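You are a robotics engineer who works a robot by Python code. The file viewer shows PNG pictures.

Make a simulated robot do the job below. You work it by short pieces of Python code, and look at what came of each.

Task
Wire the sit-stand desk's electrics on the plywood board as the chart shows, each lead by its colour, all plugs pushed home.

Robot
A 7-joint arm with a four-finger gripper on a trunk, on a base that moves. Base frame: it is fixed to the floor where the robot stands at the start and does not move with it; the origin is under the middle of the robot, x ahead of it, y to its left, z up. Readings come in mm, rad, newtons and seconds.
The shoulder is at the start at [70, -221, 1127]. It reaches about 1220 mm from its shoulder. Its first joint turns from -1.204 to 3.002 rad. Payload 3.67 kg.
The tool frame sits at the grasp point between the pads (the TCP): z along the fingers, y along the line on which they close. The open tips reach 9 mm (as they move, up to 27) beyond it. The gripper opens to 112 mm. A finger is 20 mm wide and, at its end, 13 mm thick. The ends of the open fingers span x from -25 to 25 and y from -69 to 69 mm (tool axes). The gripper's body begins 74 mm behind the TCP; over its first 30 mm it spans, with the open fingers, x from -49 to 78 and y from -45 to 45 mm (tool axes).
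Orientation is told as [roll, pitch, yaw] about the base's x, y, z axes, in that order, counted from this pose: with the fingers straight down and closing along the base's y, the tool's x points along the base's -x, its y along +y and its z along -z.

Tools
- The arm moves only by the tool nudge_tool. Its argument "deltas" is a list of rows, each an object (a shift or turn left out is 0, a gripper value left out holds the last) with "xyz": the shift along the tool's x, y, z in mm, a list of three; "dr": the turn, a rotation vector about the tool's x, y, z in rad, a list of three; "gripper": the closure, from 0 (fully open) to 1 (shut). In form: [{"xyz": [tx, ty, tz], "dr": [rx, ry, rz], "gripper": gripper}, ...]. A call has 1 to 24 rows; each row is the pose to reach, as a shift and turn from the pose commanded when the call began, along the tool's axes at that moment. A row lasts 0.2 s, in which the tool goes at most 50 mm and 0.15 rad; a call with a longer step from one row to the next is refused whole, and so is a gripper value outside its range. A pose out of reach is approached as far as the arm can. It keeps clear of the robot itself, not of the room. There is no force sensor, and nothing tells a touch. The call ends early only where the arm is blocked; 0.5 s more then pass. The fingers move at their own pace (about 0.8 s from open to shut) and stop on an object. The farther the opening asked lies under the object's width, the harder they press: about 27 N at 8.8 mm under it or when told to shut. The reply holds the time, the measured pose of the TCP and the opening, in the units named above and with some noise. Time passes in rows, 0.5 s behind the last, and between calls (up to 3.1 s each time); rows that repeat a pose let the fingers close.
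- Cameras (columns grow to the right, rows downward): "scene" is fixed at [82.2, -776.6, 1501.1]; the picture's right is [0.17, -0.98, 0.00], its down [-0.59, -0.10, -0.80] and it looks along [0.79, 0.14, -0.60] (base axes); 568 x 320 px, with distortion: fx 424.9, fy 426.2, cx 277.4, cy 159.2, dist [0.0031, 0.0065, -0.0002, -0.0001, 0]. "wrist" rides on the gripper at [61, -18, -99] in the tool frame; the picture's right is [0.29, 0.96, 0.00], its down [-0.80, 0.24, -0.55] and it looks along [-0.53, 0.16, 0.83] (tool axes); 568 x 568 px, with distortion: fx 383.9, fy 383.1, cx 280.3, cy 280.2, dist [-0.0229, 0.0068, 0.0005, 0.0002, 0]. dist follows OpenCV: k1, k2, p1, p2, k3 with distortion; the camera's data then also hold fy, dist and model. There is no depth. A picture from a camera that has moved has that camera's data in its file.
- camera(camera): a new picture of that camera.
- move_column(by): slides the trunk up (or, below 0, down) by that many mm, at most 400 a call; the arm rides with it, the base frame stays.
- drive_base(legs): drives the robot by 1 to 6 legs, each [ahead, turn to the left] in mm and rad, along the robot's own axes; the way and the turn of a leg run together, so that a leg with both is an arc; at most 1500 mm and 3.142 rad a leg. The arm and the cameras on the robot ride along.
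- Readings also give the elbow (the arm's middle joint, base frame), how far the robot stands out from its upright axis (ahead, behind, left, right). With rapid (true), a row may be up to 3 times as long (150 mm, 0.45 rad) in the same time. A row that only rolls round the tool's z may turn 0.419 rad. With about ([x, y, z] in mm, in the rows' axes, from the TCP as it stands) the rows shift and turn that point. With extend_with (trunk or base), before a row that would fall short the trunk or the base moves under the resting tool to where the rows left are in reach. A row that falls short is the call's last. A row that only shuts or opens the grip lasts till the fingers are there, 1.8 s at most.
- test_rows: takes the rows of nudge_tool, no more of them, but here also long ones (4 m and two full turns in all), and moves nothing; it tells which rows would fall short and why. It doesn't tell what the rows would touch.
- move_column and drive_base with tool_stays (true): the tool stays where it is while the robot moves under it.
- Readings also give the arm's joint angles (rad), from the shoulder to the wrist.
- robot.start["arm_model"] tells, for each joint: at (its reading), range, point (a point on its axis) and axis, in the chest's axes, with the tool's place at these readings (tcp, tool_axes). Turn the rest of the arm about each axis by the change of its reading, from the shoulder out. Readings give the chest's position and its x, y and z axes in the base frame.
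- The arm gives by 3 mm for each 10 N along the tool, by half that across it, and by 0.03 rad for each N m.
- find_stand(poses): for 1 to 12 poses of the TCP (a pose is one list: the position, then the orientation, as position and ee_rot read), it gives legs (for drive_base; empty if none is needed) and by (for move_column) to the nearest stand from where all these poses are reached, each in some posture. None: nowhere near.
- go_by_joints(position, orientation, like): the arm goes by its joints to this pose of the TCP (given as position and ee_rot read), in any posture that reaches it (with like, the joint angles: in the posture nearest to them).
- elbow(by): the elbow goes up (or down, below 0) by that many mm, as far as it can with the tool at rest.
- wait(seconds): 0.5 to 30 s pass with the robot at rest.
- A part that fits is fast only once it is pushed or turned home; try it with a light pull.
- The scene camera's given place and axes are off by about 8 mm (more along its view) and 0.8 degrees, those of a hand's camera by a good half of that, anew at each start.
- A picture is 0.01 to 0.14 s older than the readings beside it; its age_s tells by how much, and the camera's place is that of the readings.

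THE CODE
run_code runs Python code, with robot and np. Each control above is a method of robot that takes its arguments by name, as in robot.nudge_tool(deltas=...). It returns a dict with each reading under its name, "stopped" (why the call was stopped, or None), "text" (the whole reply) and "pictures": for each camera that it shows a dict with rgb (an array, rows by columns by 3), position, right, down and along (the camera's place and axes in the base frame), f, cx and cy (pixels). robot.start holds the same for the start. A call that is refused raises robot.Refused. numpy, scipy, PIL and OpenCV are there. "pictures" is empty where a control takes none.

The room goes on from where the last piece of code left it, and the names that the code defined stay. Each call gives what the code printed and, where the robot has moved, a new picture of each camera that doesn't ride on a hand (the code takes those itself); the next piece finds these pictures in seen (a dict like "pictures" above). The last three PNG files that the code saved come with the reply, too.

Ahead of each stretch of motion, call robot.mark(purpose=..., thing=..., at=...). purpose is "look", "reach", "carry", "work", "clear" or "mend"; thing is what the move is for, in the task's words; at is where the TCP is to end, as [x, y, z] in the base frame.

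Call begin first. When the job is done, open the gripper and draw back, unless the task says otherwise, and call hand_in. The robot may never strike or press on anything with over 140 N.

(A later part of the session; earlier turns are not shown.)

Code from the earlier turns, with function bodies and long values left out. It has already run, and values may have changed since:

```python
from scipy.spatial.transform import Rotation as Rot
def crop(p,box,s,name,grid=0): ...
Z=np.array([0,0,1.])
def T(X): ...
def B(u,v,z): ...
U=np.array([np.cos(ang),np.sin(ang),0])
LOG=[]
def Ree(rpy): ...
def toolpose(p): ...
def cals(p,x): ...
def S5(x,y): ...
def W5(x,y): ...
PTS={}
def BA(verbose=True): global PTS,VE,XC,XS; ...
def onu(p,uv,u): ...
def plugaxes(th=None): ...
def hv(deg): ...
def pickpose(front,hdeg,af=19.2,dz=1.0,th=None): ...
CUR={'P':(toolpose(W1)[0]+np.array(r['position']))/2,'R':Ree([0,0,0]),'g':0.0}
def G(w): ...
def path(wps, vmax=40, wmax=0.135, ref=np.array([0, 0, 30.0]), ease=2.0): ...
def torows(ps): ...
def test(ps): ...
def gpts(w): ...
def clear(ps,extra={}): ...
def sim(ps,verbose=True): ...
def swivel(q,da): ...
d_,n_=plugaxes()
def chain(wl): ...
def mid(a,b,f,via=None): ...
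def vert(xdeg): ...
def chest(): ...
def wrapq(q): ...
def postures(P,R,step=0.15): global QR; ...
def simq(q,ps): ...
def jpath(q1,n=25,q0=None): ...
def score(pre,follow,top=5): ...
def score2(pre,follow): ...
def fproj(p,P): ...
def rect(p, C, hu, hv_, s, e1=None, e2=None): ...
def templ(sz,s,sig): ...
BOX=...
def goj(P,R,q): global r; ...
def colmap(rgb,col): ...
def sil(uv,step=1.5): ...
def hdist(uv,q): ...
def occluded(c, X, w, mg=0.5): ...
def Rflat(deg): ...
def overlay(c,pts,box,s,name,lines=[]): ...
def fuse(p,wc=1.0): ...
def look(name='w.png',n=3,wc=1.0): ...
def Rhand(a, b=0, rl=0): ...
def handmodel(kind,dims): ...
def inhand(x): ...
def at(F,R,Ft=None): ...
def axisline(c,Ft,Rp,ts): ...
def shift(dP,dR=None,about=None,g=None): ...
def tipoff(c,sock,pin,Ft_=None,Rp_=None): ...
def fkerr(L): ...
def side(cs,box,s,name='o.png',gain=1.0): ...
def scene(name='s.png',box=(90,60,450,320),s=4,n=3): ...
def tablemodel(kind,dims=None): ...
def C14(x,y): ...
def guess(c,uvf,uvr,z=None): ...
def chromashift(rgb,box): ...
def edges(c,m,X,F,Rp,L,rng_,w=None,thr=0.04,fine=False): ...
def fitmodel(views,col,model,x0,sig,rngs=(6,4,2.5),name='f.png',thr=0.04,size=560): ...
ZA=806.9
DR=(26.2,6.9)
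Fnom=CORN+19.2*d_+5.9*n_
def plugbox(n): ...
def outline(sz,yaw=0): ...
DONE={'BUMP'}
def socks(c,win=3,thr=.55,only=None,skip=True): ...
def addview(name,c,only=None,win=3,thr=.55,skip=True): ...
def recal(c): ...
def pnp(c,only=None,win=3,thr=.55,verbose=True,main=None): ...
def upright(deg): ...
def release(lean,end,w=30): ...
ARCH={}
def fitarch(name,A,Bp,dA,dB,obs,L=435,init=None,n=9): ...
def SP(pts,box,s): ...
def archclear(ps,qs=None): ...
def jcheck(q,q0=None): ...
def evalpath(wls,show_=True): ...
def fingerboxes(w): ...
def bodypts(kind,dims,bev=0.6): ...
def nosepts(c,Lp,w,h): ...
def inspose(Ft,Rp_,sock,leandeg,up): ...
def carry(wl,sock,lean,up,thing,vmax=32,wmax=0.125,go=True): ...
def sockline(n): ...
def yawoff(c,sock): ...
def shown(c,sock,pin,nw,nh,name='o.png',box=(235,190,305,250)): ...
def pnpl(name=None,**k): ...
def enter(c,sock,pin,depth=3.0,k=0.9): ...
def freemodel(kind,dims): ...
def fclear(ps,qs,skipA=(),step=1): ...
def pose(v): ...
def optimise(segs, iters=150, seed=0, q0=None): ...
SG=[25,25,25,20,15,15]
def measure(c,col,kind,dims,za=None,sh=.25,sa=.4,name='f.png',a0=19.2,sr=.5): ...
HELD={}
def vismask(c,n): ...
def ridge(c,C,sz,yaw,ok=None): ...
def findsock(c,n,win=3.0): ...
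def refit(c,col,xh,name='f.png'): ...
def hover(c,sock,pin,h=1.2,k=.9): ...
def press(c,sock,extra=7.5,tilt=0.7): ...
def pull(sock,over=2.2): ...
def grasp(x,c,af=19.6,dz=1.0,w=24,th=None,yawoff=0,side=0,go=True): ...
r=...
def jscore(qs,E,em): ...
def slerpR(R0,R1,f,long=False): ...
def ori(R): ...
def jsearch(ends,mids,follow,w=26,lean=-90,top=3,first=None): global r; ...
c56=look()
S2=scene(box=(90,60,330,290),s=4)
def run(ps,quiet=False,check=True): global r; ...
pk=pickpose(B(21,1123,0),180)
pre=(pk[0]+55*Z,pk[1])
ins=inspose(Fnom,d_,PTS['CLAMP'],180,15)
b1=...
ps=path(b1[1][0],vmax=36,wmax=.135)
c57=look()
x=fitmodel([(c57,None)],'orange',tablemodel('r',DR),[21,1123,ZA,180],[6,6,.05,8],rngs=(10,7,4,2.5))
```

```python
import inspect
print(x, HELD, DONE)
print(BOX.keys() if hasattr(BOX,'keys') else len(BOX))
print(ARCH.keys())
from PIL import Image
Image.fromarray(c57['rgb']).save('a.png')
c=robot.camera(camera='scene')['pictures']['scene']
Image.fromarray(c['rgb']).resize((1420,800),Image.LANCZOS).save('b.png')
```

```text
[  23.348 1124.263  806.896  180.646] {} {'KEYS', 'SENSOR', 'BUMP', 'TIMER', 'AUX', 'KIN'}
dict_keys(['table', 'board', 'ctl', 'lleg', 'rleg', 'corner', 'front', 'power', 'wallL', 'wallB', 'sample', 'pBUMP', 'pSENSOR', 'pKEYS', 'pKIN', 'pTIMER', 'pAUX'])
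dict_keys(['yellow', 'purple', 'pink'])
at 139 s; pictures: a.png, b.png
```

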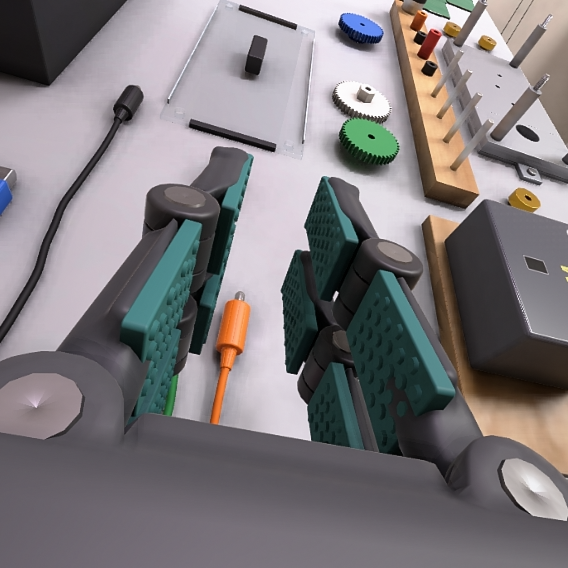

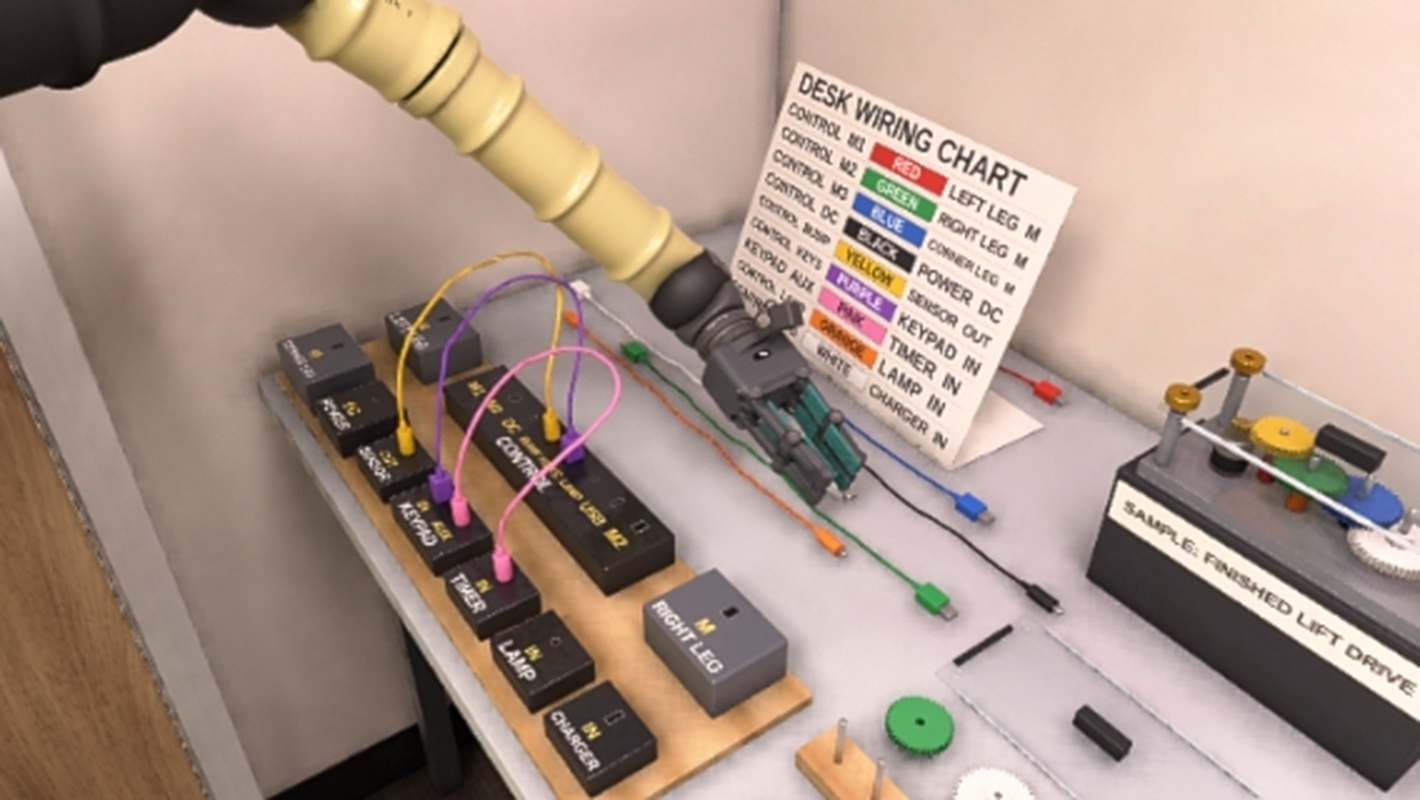

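```python
grasp(x,c57,w=22,af=19.3,dz=0.8)
c58=look(); HELD.update(kind='r',dims=DR,nose=(9.5,2.75,2.75)); xh=measure(c58,'orange','r',DR); Ft,Rp=inhand(xh)
print(Ft,Rp)
wl=[shift(45*Z)[:2],pose([150,1093,891,180,14,0]),pose([190,1034,881,181,-20,3])]
ps=carry(wl,'CLAMP',180,15,'orange plug',go=False)
```

```text
rows 5 clear {'table': (0.8, 4)}
t 141.0 n 7 uvz [  59.  1129.2  835.9] err [1.1 5.2 2.1] [-4. -5.  1.] w 14.1 q [ 1.51  0.16 -0.64  1.14 -0.43 -1.08 -0.78] elb [ 351.  811. 1266.] 
prior h,a 4.47 20.68
fit [19.49  4.5  -1.33 20.72 -1.85  0.01] n [57] med px 0.12
[-13.815  -1.332  43.581] [[ 0.354 -0.011  0.935]
 [-0.032 -0.999  0.   ]
 [ 0.935 -0.03  -0.354]]
rows 17 clear {'ctl': (17.0, 16), 'pKEYS': (28.5, 16)}
arches {'yellow': (9, 0, 'forearm'), 'purple': (-17, 0, 'forearm'), 'pink': (-17, 18, 'body')}
margins [0.45 0.55 1.91 0.59 2.42 0.95 1.66] j6min 0.26 dq 0.12 err 0.000 elbow u -92.0 359.0 end [ 2.46  0.96 -0.29  1.91 -0.34 -0.26 -1.35]
at 141 s; pictures: scene, w.png, f.png
```

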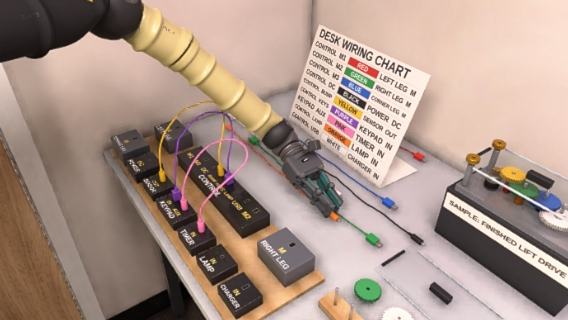

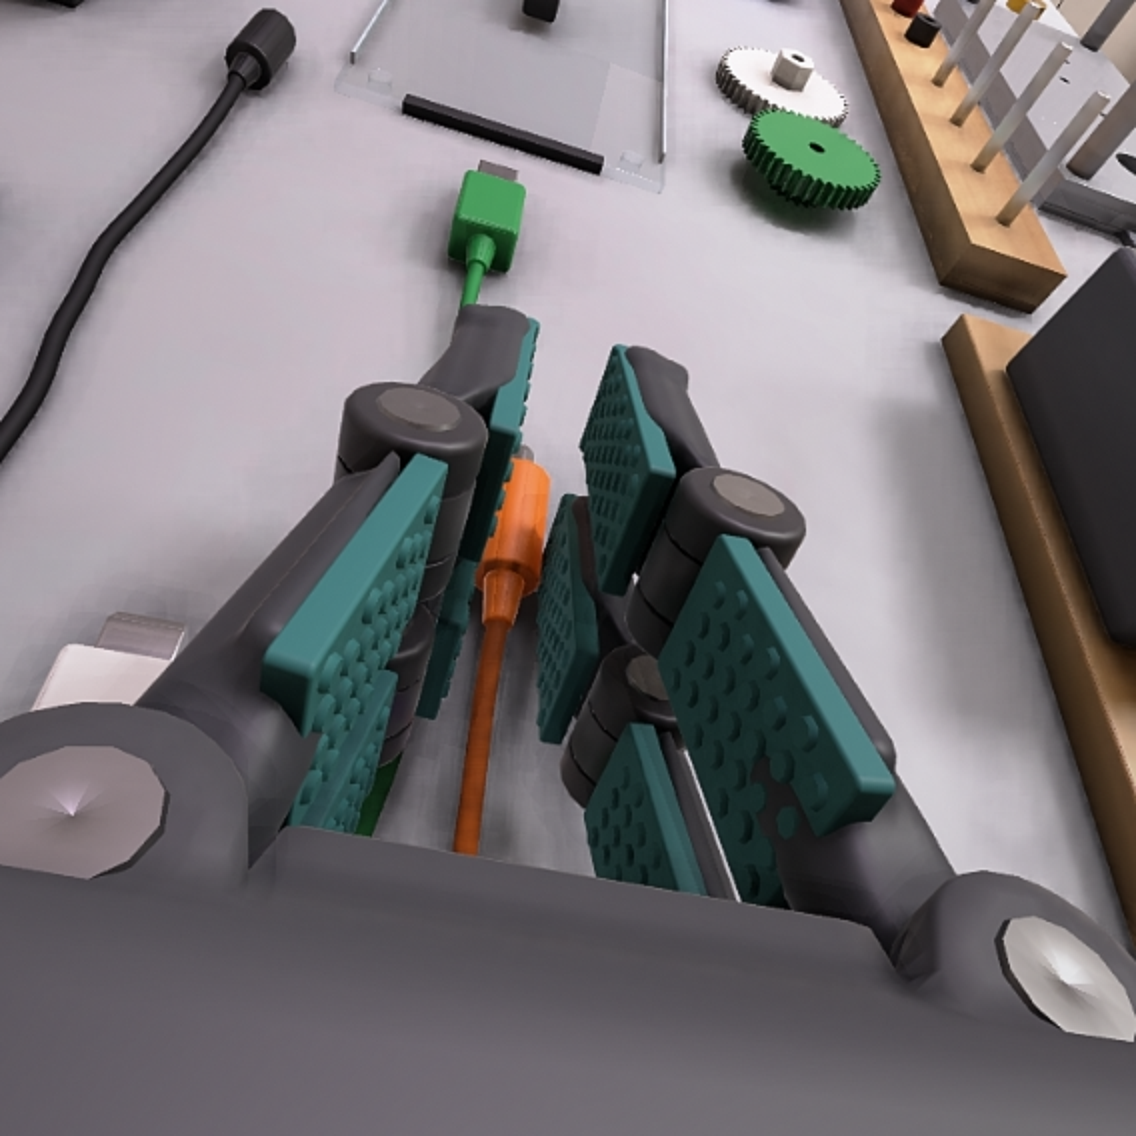

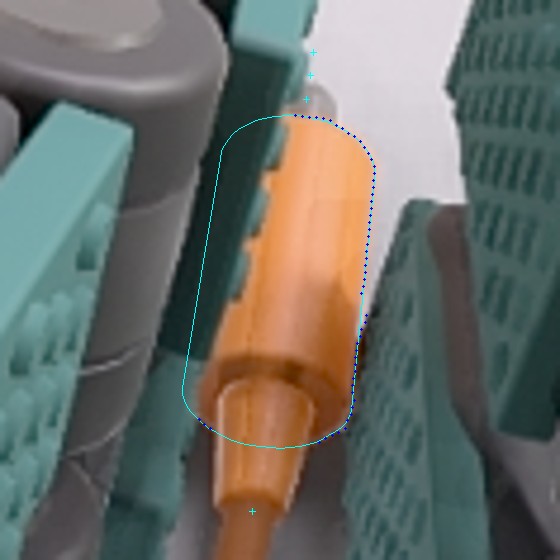

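```python
ps=carry(wl,'CLAMP',180,15,'orange lead, first plug to CONTROL LAMP')
c59=pnp(look(),main='CLAMP')
xh2=fitmodel([(c59,c59['w'])],'orange',handmodel('r',DR),xh,[.4,.2,.6,.4,1.5,.5],rngs=(4,2.5),name='f.png',thr=.02)
tipoff(c59,'CLAMP',9.5)
shown(c59,'CLAMP',9.5,2.75,2.75)
```

```text
rows 17 clear {'ctl': (17.0, 16), 'pKEYS': (28.5, 16)}
arches {'yellow': (9, 0, 'forearm'), 'purple': (-17, 0, 'forearm'), 'pink': (-17, 18, 'body')}
margins [0.45 0.55 1.91 0.59 2.42 0.95 1.66] j6min 0.26 dq 0.12 err 0.000 elbow u -92.0 359.0 end [ 2.46  0.96 -0.29  1.91 -0.34 -0.26 -1.35]
t 145.6 n 20 uvz [168.5 969.8 899.8] err [-2.1  1.7  1.4] [-2. -4.  5.] w 14.1 q [ 2.47  0.96 -0.3   1.92 -0.36 -0.26 -1.33] elb [ -91.  834. 1528.] 
pnp shift [-0.38  0.5   1.78] [-0.1  0.3 -0.4] {'M2': [0.5, 0.0], 'USB': [-1.3, -4.7], 'CLAMP': [-0.0, 0.1]}
fit [19.68  4.5  -1.09 20.65 -1.06  0.01] n [58] med px 0.19
tip [-1.65  1.64  8.02] axis [-0.003  0.003 -1.   ]
at 146 s; pictures: scene, w.png, f.png, o.png
```

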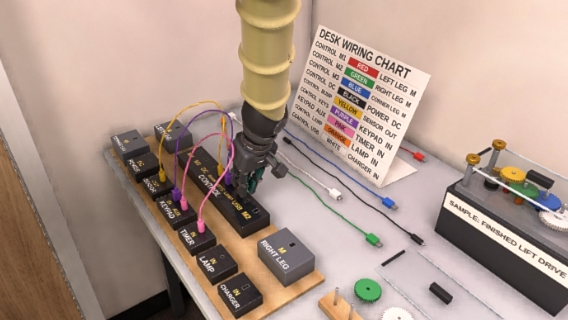

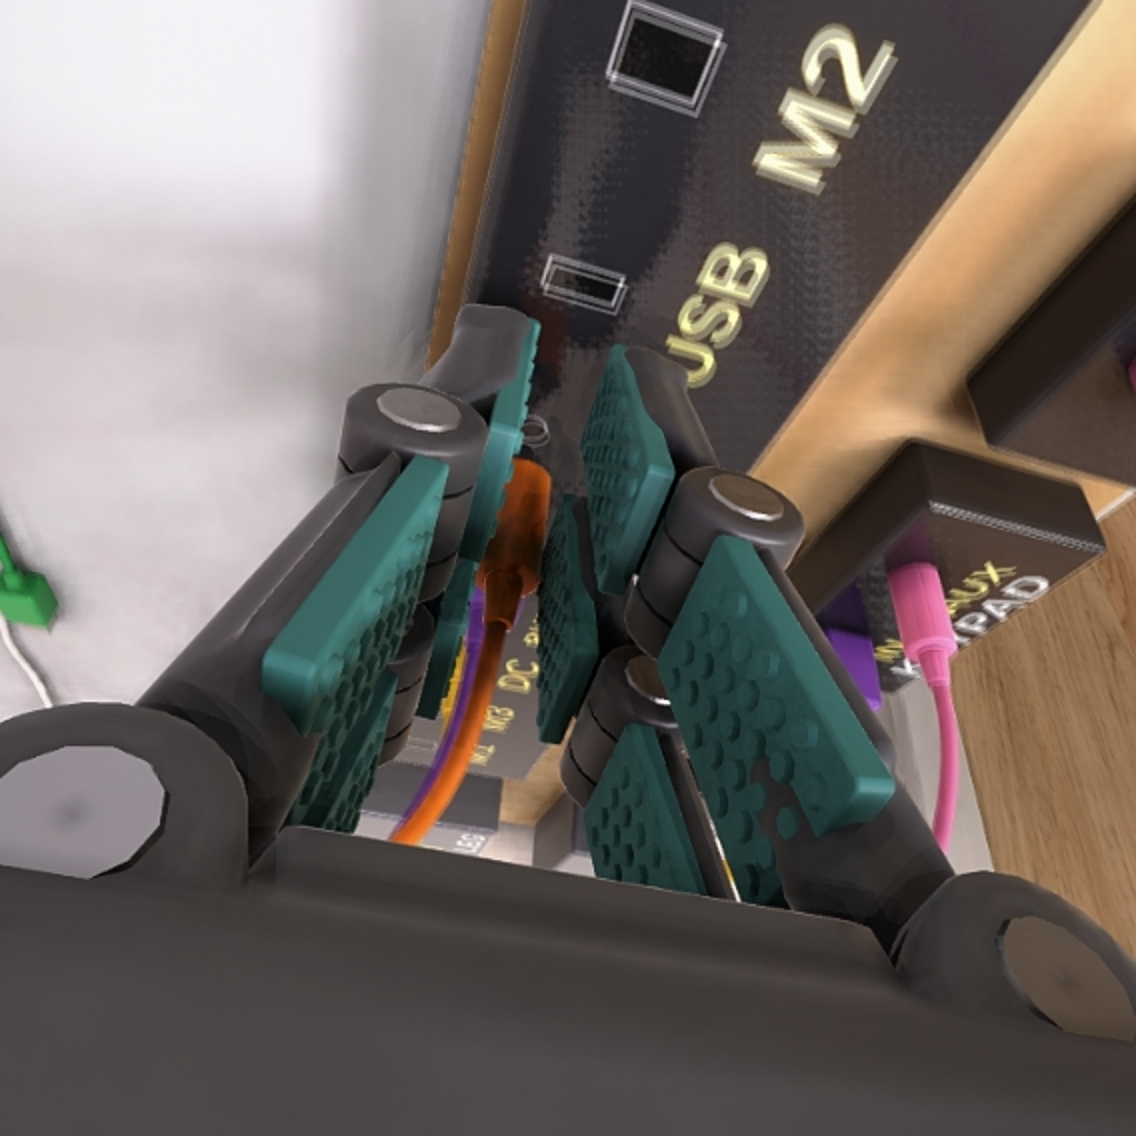

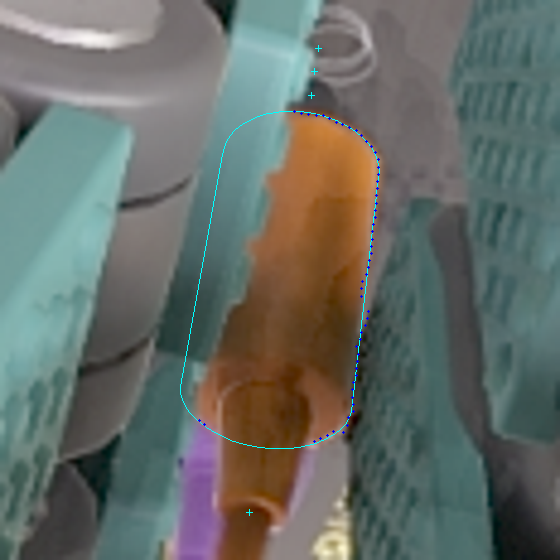

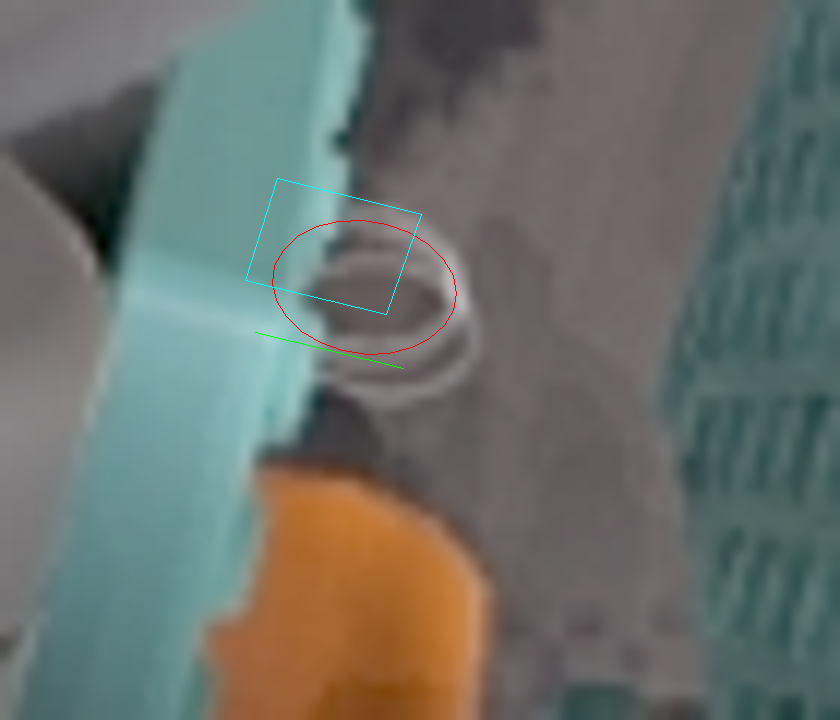

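```python
c59=pnp(look(),main='CLAMP')
xh2=fitmodel([(c59,c59['w'])],'orange',handmodel('r',DR),xh,[.4,.2,.6,.4,1.5,.5],rngs=(4,2.5),name='f.png',thr=.02)
tipoff(c59,'CLAMP',9.5)
tipoff(c59,'CLAMP',9.5,*inhand(xh2))
shown(c59,'CLAMP',9.5,2.75,2.75)
```

```text
pnp shift [-1.21  1.34  0.47] [-0.1  0.1 -1.3] {'M2': [0.3, -0.0], 'USB': [0.2, -0.3], 'CLAMP': [-0.1, 0.0]}
fit [19.67  4.49 -1.11 20.67 -1.1   0.01] n [58] med px 0.22
tip [-2.79  2.95  6.63] axis [-0.002  0.002 -1.   ]
tip [-2.78  2.6   6.46] axis [-0.001 -0.011 -1.   ]
at 146 s; pictures: w.png, f.png, o.png
```

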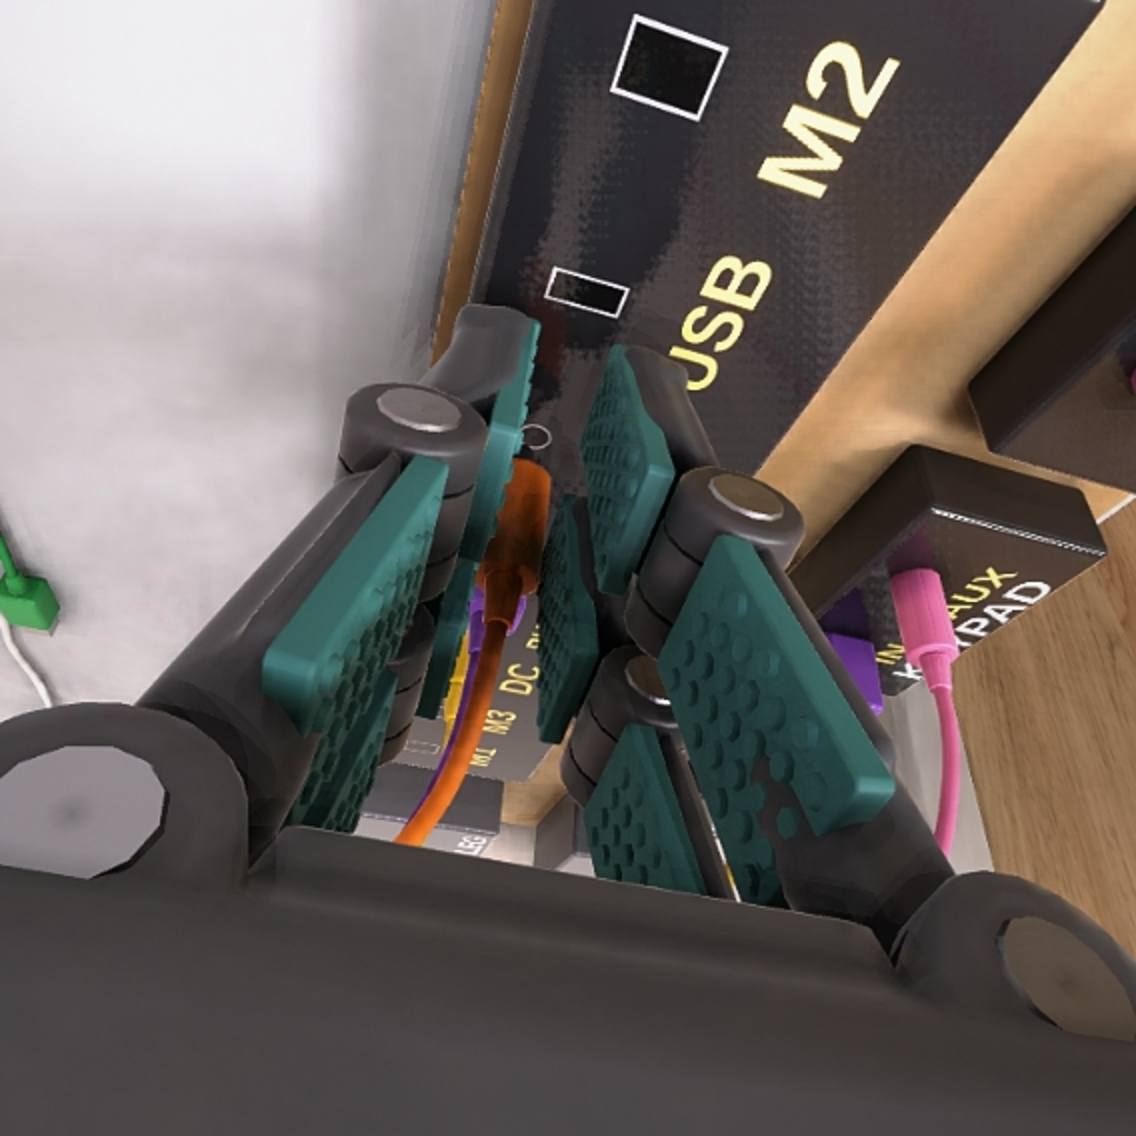

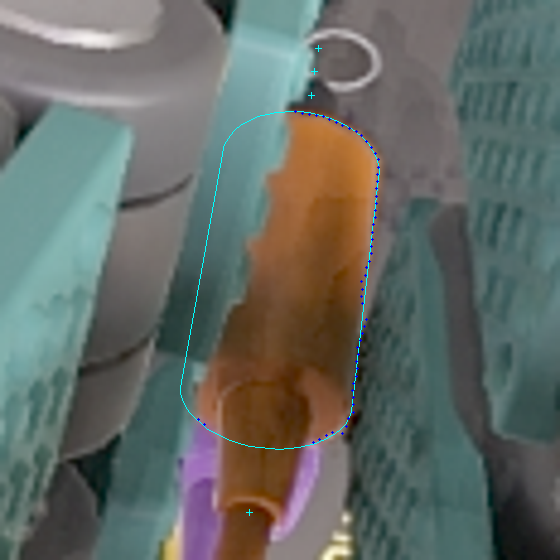

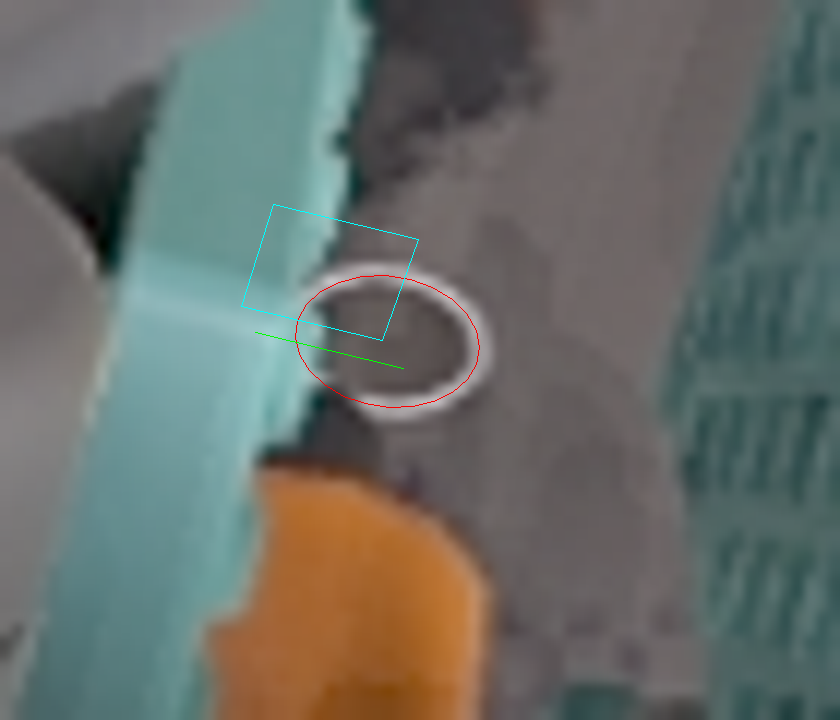

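```python
xh=xh2;Ft,Rp=inhand(xh)
robot.mark(purpose='work',thing='orange plug into CONTROL LAMP',at=[float(a) for a in inspose(Ft,Rp,PTS['CLAMP'],180,0)[0].round()])
c60,X=hover(c59,'CLAMP',9.5,h=1.8,k=.8)
c60=pnp(look(None),main='CLAMP');tipoff(c60,'CLAMP',9.5)
shown(c60,'CLAMP',9.5,2.75,2.75)
```

```text
tip [-2.78  2.6   6.46] axis [-0.001 -0.011 -1.   ]
t 146.8 n 2 uvz [171.5 968.6 895.6] err [-1.4  2.7  1.9] [-2. -4.  5.] w 14.1 q [ 2.45  0.96 -0.28  1.91 -0.36 -0.26 -1.33] elb [ -89.  835. 1525.] 
pnp shift [-0.95  0.81 -0.1 ] [-0.1 -0.1 -0.1] {'M2': [0.1, -0.1], 'USB': [-0.2, -0.0]}
tip [0.42 0.36 1.76] axis [-0.001 -0.012 -1.   ]
pnp shift [-0.95  0.81 -0.1 ] [-0.1 -0.1 -0.1] {'M2': [0.1, -0.1], 'USB': [-0.2, 0.0]}
tip [0.41 0.37 1.77] axis [-0.001 -0.012 -1.   ]
at 147 s; pictures: scene, o.png
```

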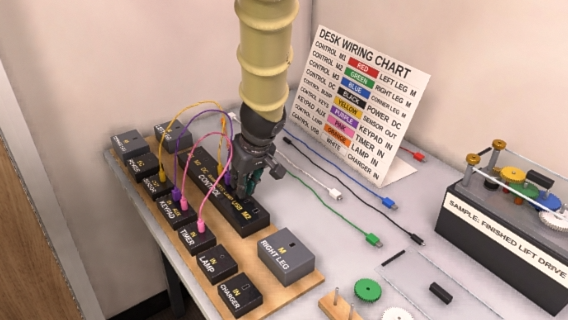

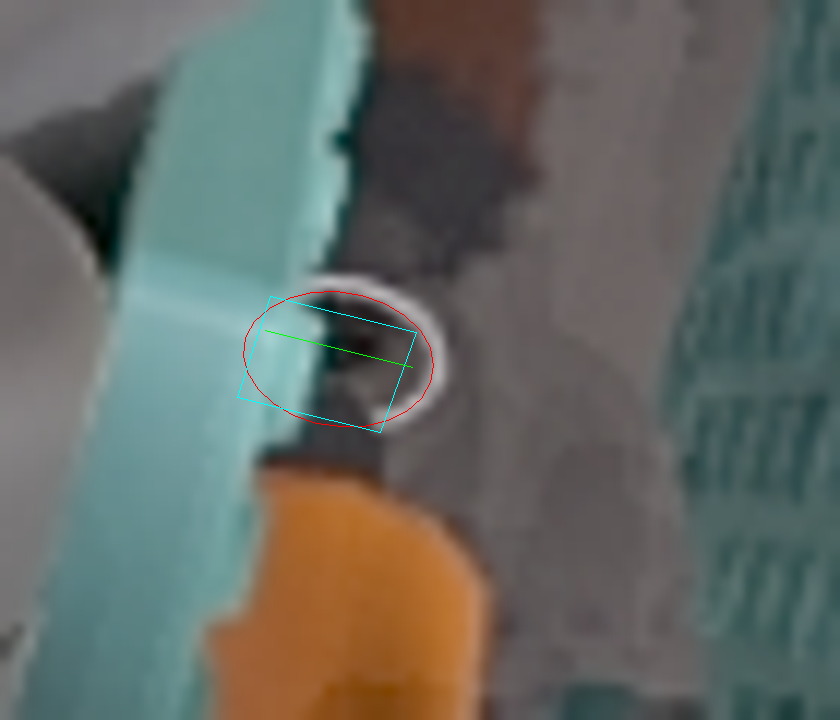

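```python
c61,X=enter(c60,'CLAMP',9.5,depth=4.5,k=0.9)
side([c60,c61],(225,170,325,300),6,gain=1.5)
xx=refit(c61,'orange',xh)
```

```text
tip [0.41 0.37 1.77] axis [-0.001 -0.012 -1.   ]
t 147.7 n 2 uvz [171.9 968.9 889.4] err [-0.6  3.3  2. ] [-2. -1.  5.] w 14.1 q [ 2.44  0.97 -0.28  1.91 -0.36 -0.25 -1.33] elb [ -90.  837. 1521.] 
pnp shift [-1.18 -1.1  -0.22] [ 0.1 -0.1 -0.3] {'M2': [0.1, 0.0], 'USB': [-0.1, -0.1]}
tip [ 0.34 -0.37 -2.54] axis [ 0.001 -0.011 -1.   ]
fit [19.96  4.59 -1.25 20.68 -1.38  0.03] n [54] med px 0.2
at 148 s; pictures: scene, o.png, f.png
```

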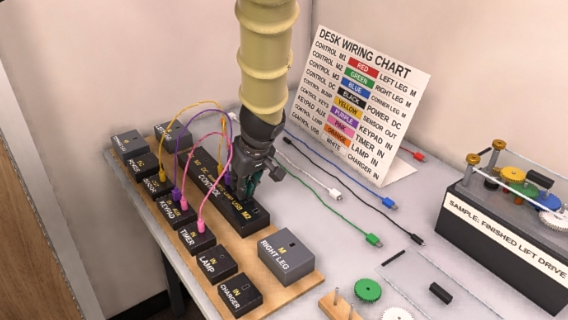

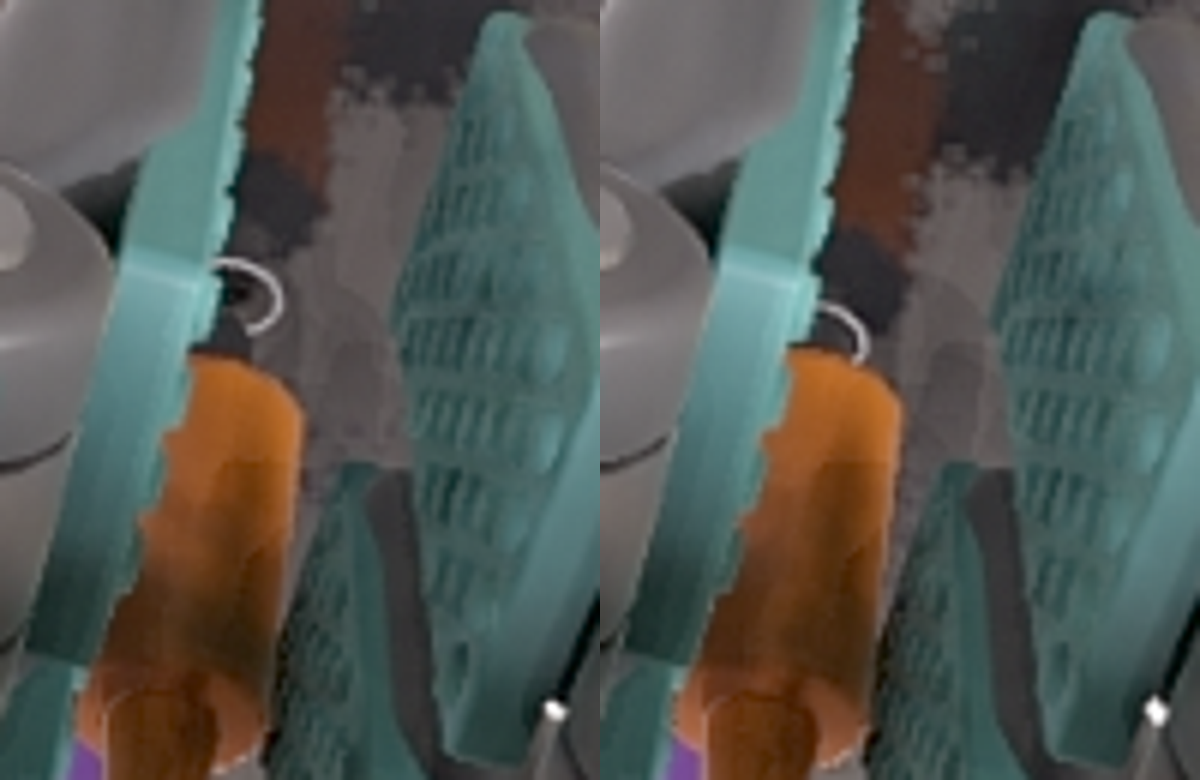

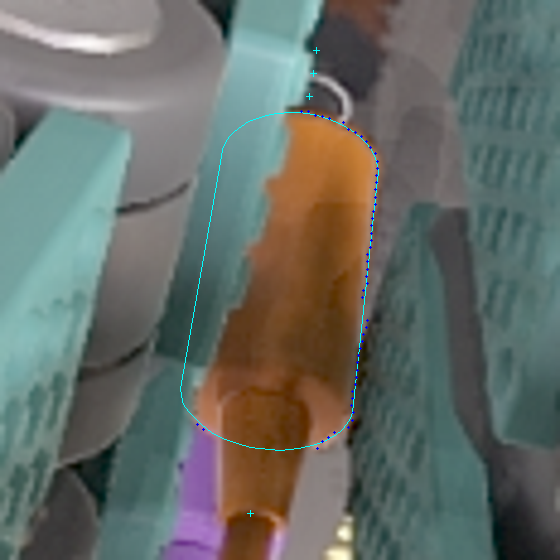

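```python
c62=press(c61,'CLAMP',extra=7.5,tilt=0.7)
side([c61,c62],(225,170,325,300),6,gain=1.5)
xx=refit(c62,'orange',xh);tipoff(c62,'CLAMP',0,*inhand(xx))
```

```text
tip [ 0.33 -0.26  6.95] axis [ 0.001 -0.011 -1.   ]
t 148.7 n 3 uvz [174.2 968.8 885. ] err [1.3 3.2 8.6] [-9. 18.  4.] w 14.1 q [ 2.42  0.98 -0.26  1.9  -0.37 -0.24 -1.34] elb [ -92.  839. 1516.] 
pnp shift [-0.43  0.17 -0.65] [-0.  -0.1 -0.3] {'M2': [0.1, 0.1], 'USB': [-0.2, -0.3]}
tip [2.99 0.08 0.6 ] axis [ 0.006 -0.003 -1.   ]
fit [19.68  4.53 -0.55 20.73  0.05  0.03] n [48] med px 0.26
tip [ 2.95 -0.48  0.6 ] axis [ 0.005 -0.023 -1.   ]
at 149 s; pictures: scene, o.png, f.png
```

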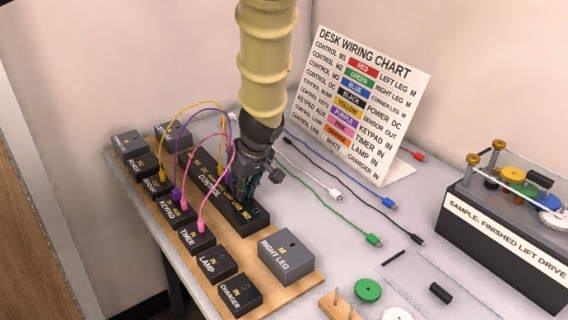

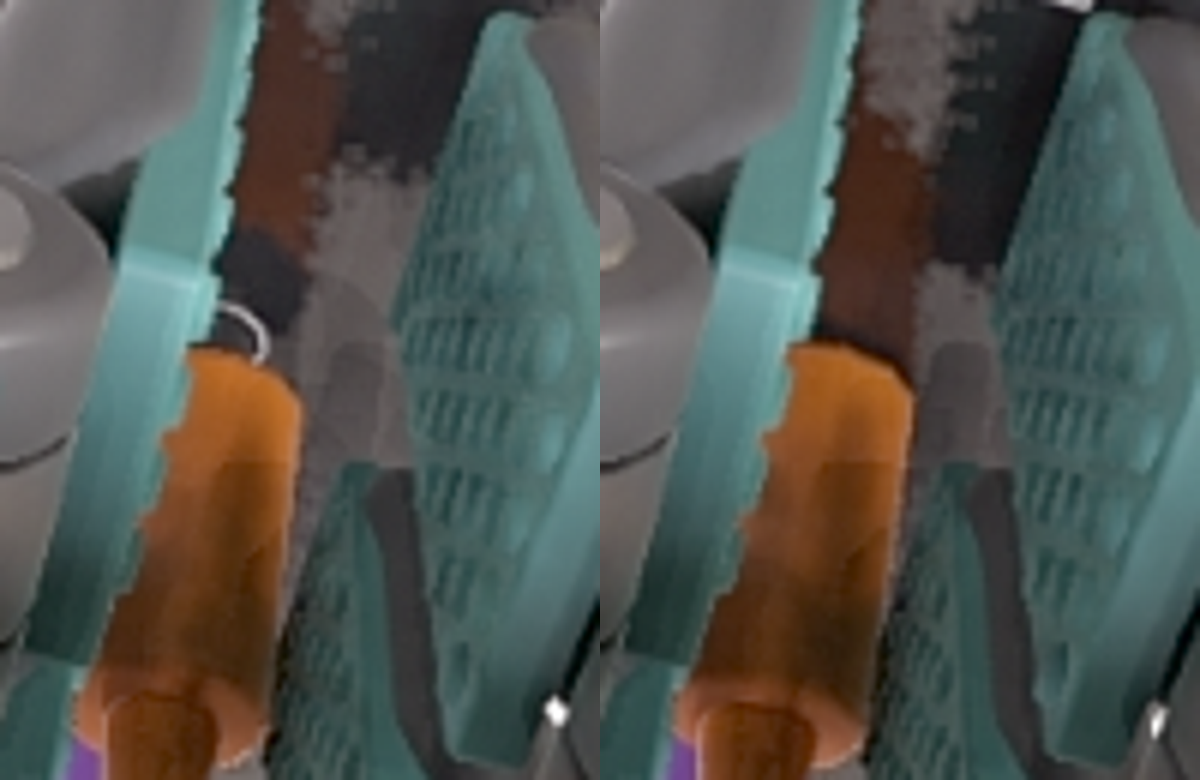

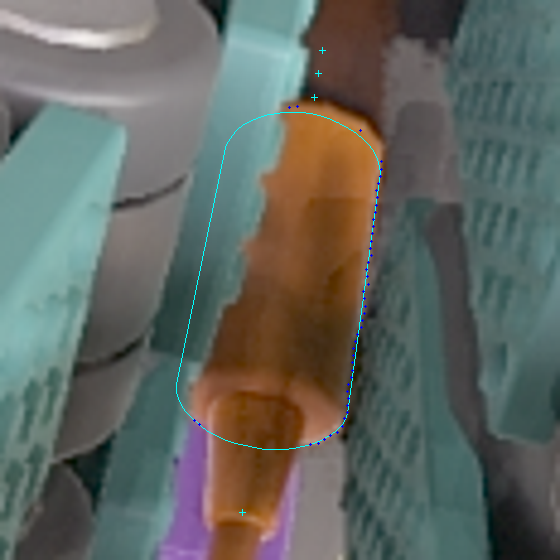

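```python
c62b=pnpl(thr=.5);tipoff(c62b,'CLAMP',0)
cc=dict(c62b);cc['rgb']=(255*(c62b['rgb']/255.)**.6).astype('uint8')
overlay(cc,[],(230,130,340,270),8,'o.png',lines=[sockline('CLAMP'),sockline('USB')])
crop(c62b,(0,0,568,568),2,'w.png')
p=scene('s.png',(190,130,300,240),8)
for l in LOG[-5:]: print(T(l[0]).round(2),T(l[3]['position']).round(2),np.round(l[3]['joint angles'],3),l[3]['chest position'])
for c in (c59,c60,c61,c62,c62b): print(T(c['Pt']).round(2),T(c['cmd'][0]).round(2),(T(Rot.from_matrix(c['Rt']@c['cmd'][1].T).as_rotvec())*1000).round(1))
```

```text
pnp shift [-0.43  0.16 -0.65] [-0.  -0.1 -0.3] {'M2': [0.1, 0.1], 'USB': [-0.2, -0.3]}
tip [2.99 0.07 0.6 ] axis [ 0.006 -0.003 -1.   ]
[  57.9  1124.02  833.82] [  59.02 1129.17  835.9 ] [ 1.506  0.164 -0.639  1.143 -0.431 -1.075 -0.782] [243.7, -0.4, 1326.0]
[170.64 968.04 898.35] [168.49 969.78 899.8 ] [ 2.466  0.962 -0.295  1.915 -0.361 -0.265 -1.332] [244.2, -3.2, 1326.1]
[172.87 965.96 893.69] [171.46 968.63 895.6 ] [ 2.45   0.965 -0.283  1.911 -0.363 -0.26  -1.332] [245.2, -2.5, 1326.4]
[172.49 965.63 887.42] [171.88 968.91 889.4 ] [ 2.438  0.972 -0.276  1.909 -0.365 -0.251 -1.333] [245.0, -2.2, 1326.5]
[172.94 965.64 876.36] [174.22 968.83 885.  ] [ 2.419  0.981 -0.258  1.902 -0.37  -0.239 -1.335] [243.7, -1.3, 1326.1]
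[167.92 971.02 899.53] [170.64 968.04 898.35] [-1.5 -1.6  3.5]
[171.14 968.85 894.85] [172.87 965.96 893.69] [-0.9 -2.2  4.5]
[170.96 968.02 890.47] [172.49 965.63 887.42] [-2.1  0.2  3.3]
[173.44 968.12 883.97] [172.94 965.64 876.36] [-9.7 17.4  3.6]
[173.45 968.09 883.98] [172.94 965.64 876.36] [-9.8 17.3  3.5]
at 149 s; pictures: o.png, w.png, s.png
```

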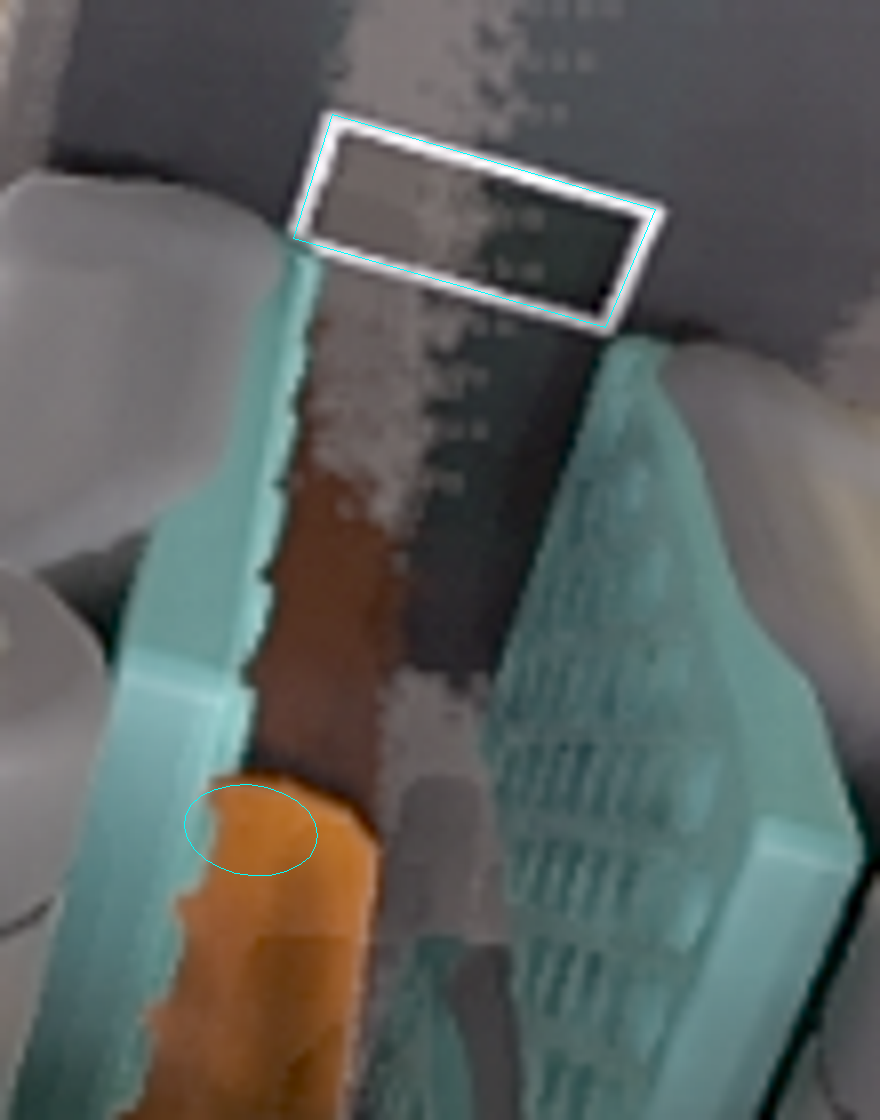

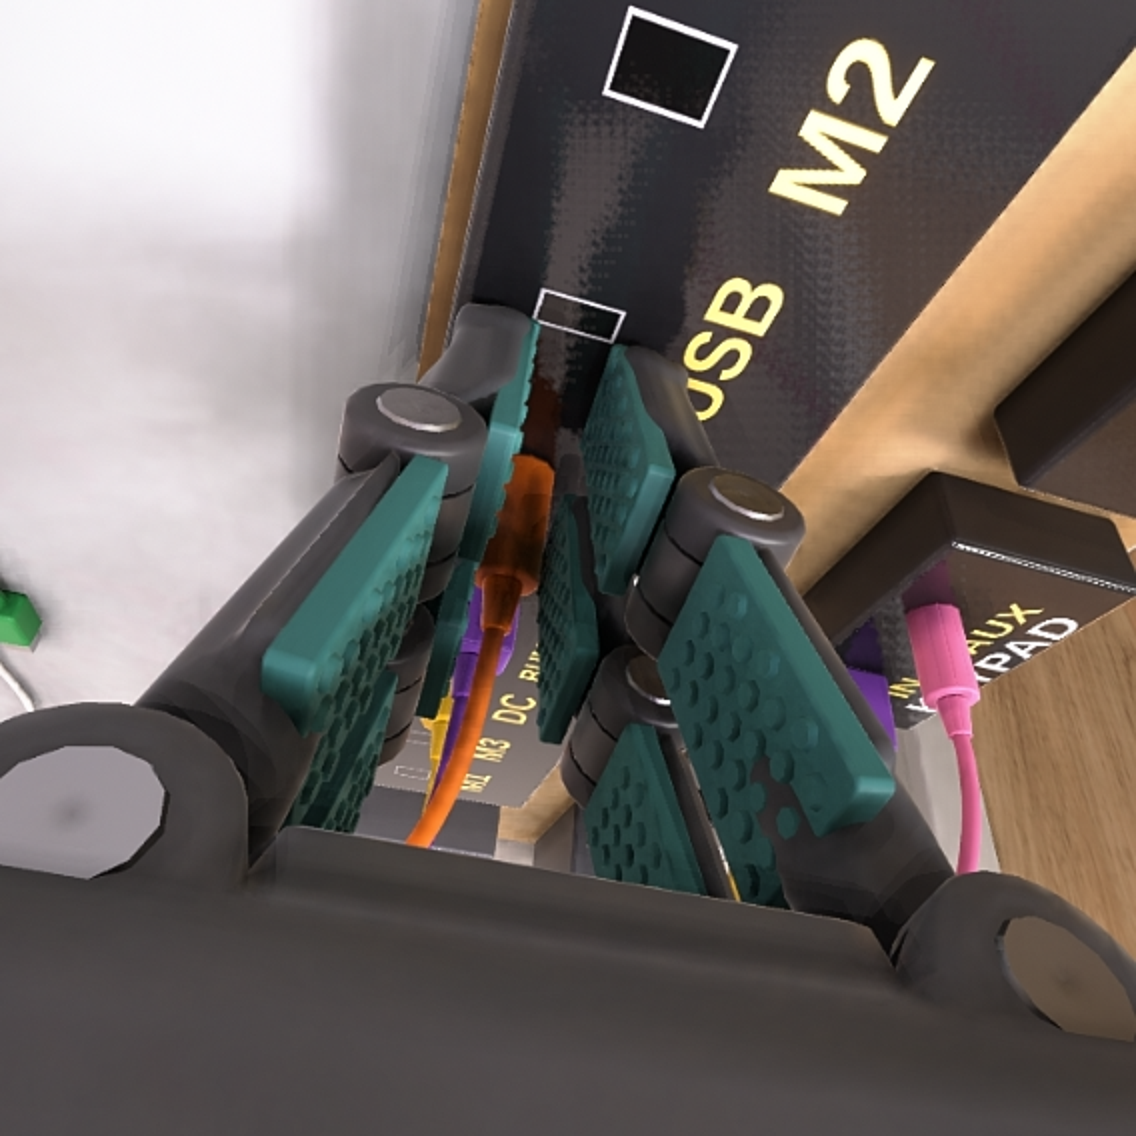

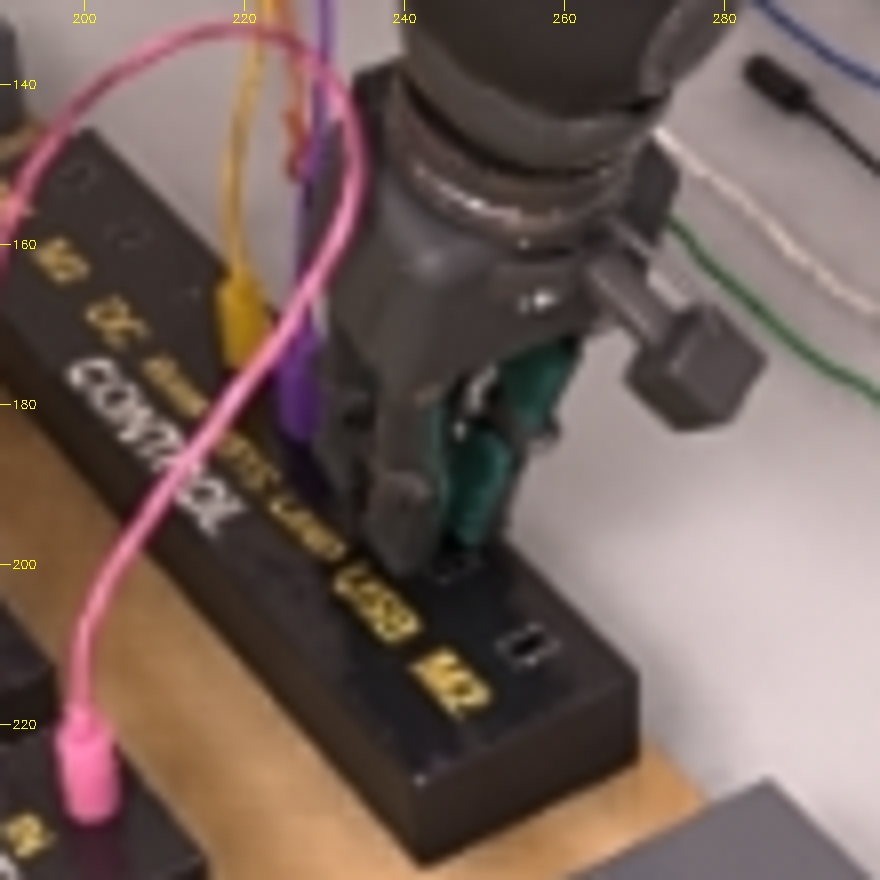

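```python
clear([(c62b['Pt'],c62b['Rt'],G(14))])
run([shift(-1.6*U-0.3*Z),shift(-2.8*U-1.0*Z)])
c63=pnpl(thr=.5);tipoff(c63,'CLAMP',0)
clear([(c63['Pt'],c63['Rt'],G(14))])
side([c61,c62b,c63],(235,170,315,320),6,gain=1.6)
```

```text
rows 1 clear {'board': (37.7, 0), 'ctl': (2.6, 0), 'pKEYS': (25.6, 0)}
t 149.5 n 2 uvz [172.4 968.3 884.5] err [2.3 2.7 9.1] [-11.  20.   3.] w 14.1 q [ 2.42  0.98 -0.26  1.9  -0.37 -0.24 -1.34] elb [ -92.  840. 1513.] 
pnp shift [-0.55 -0.69 -0.47] [ 0.1 -0.1 -0.3] {'M2': [0.1, 0.1], 'USB': [-0.1, -0.3]}
tip [2.04 0.08 0.44] axis [ 0.009 -0.002 -1.   ]
rows 1 clear {'board': (37.4, 0), 'ctl': (2.3, 0), 'pKEYS': (26.6, 0)}
at 150 s; pictures: scene, o.png
```

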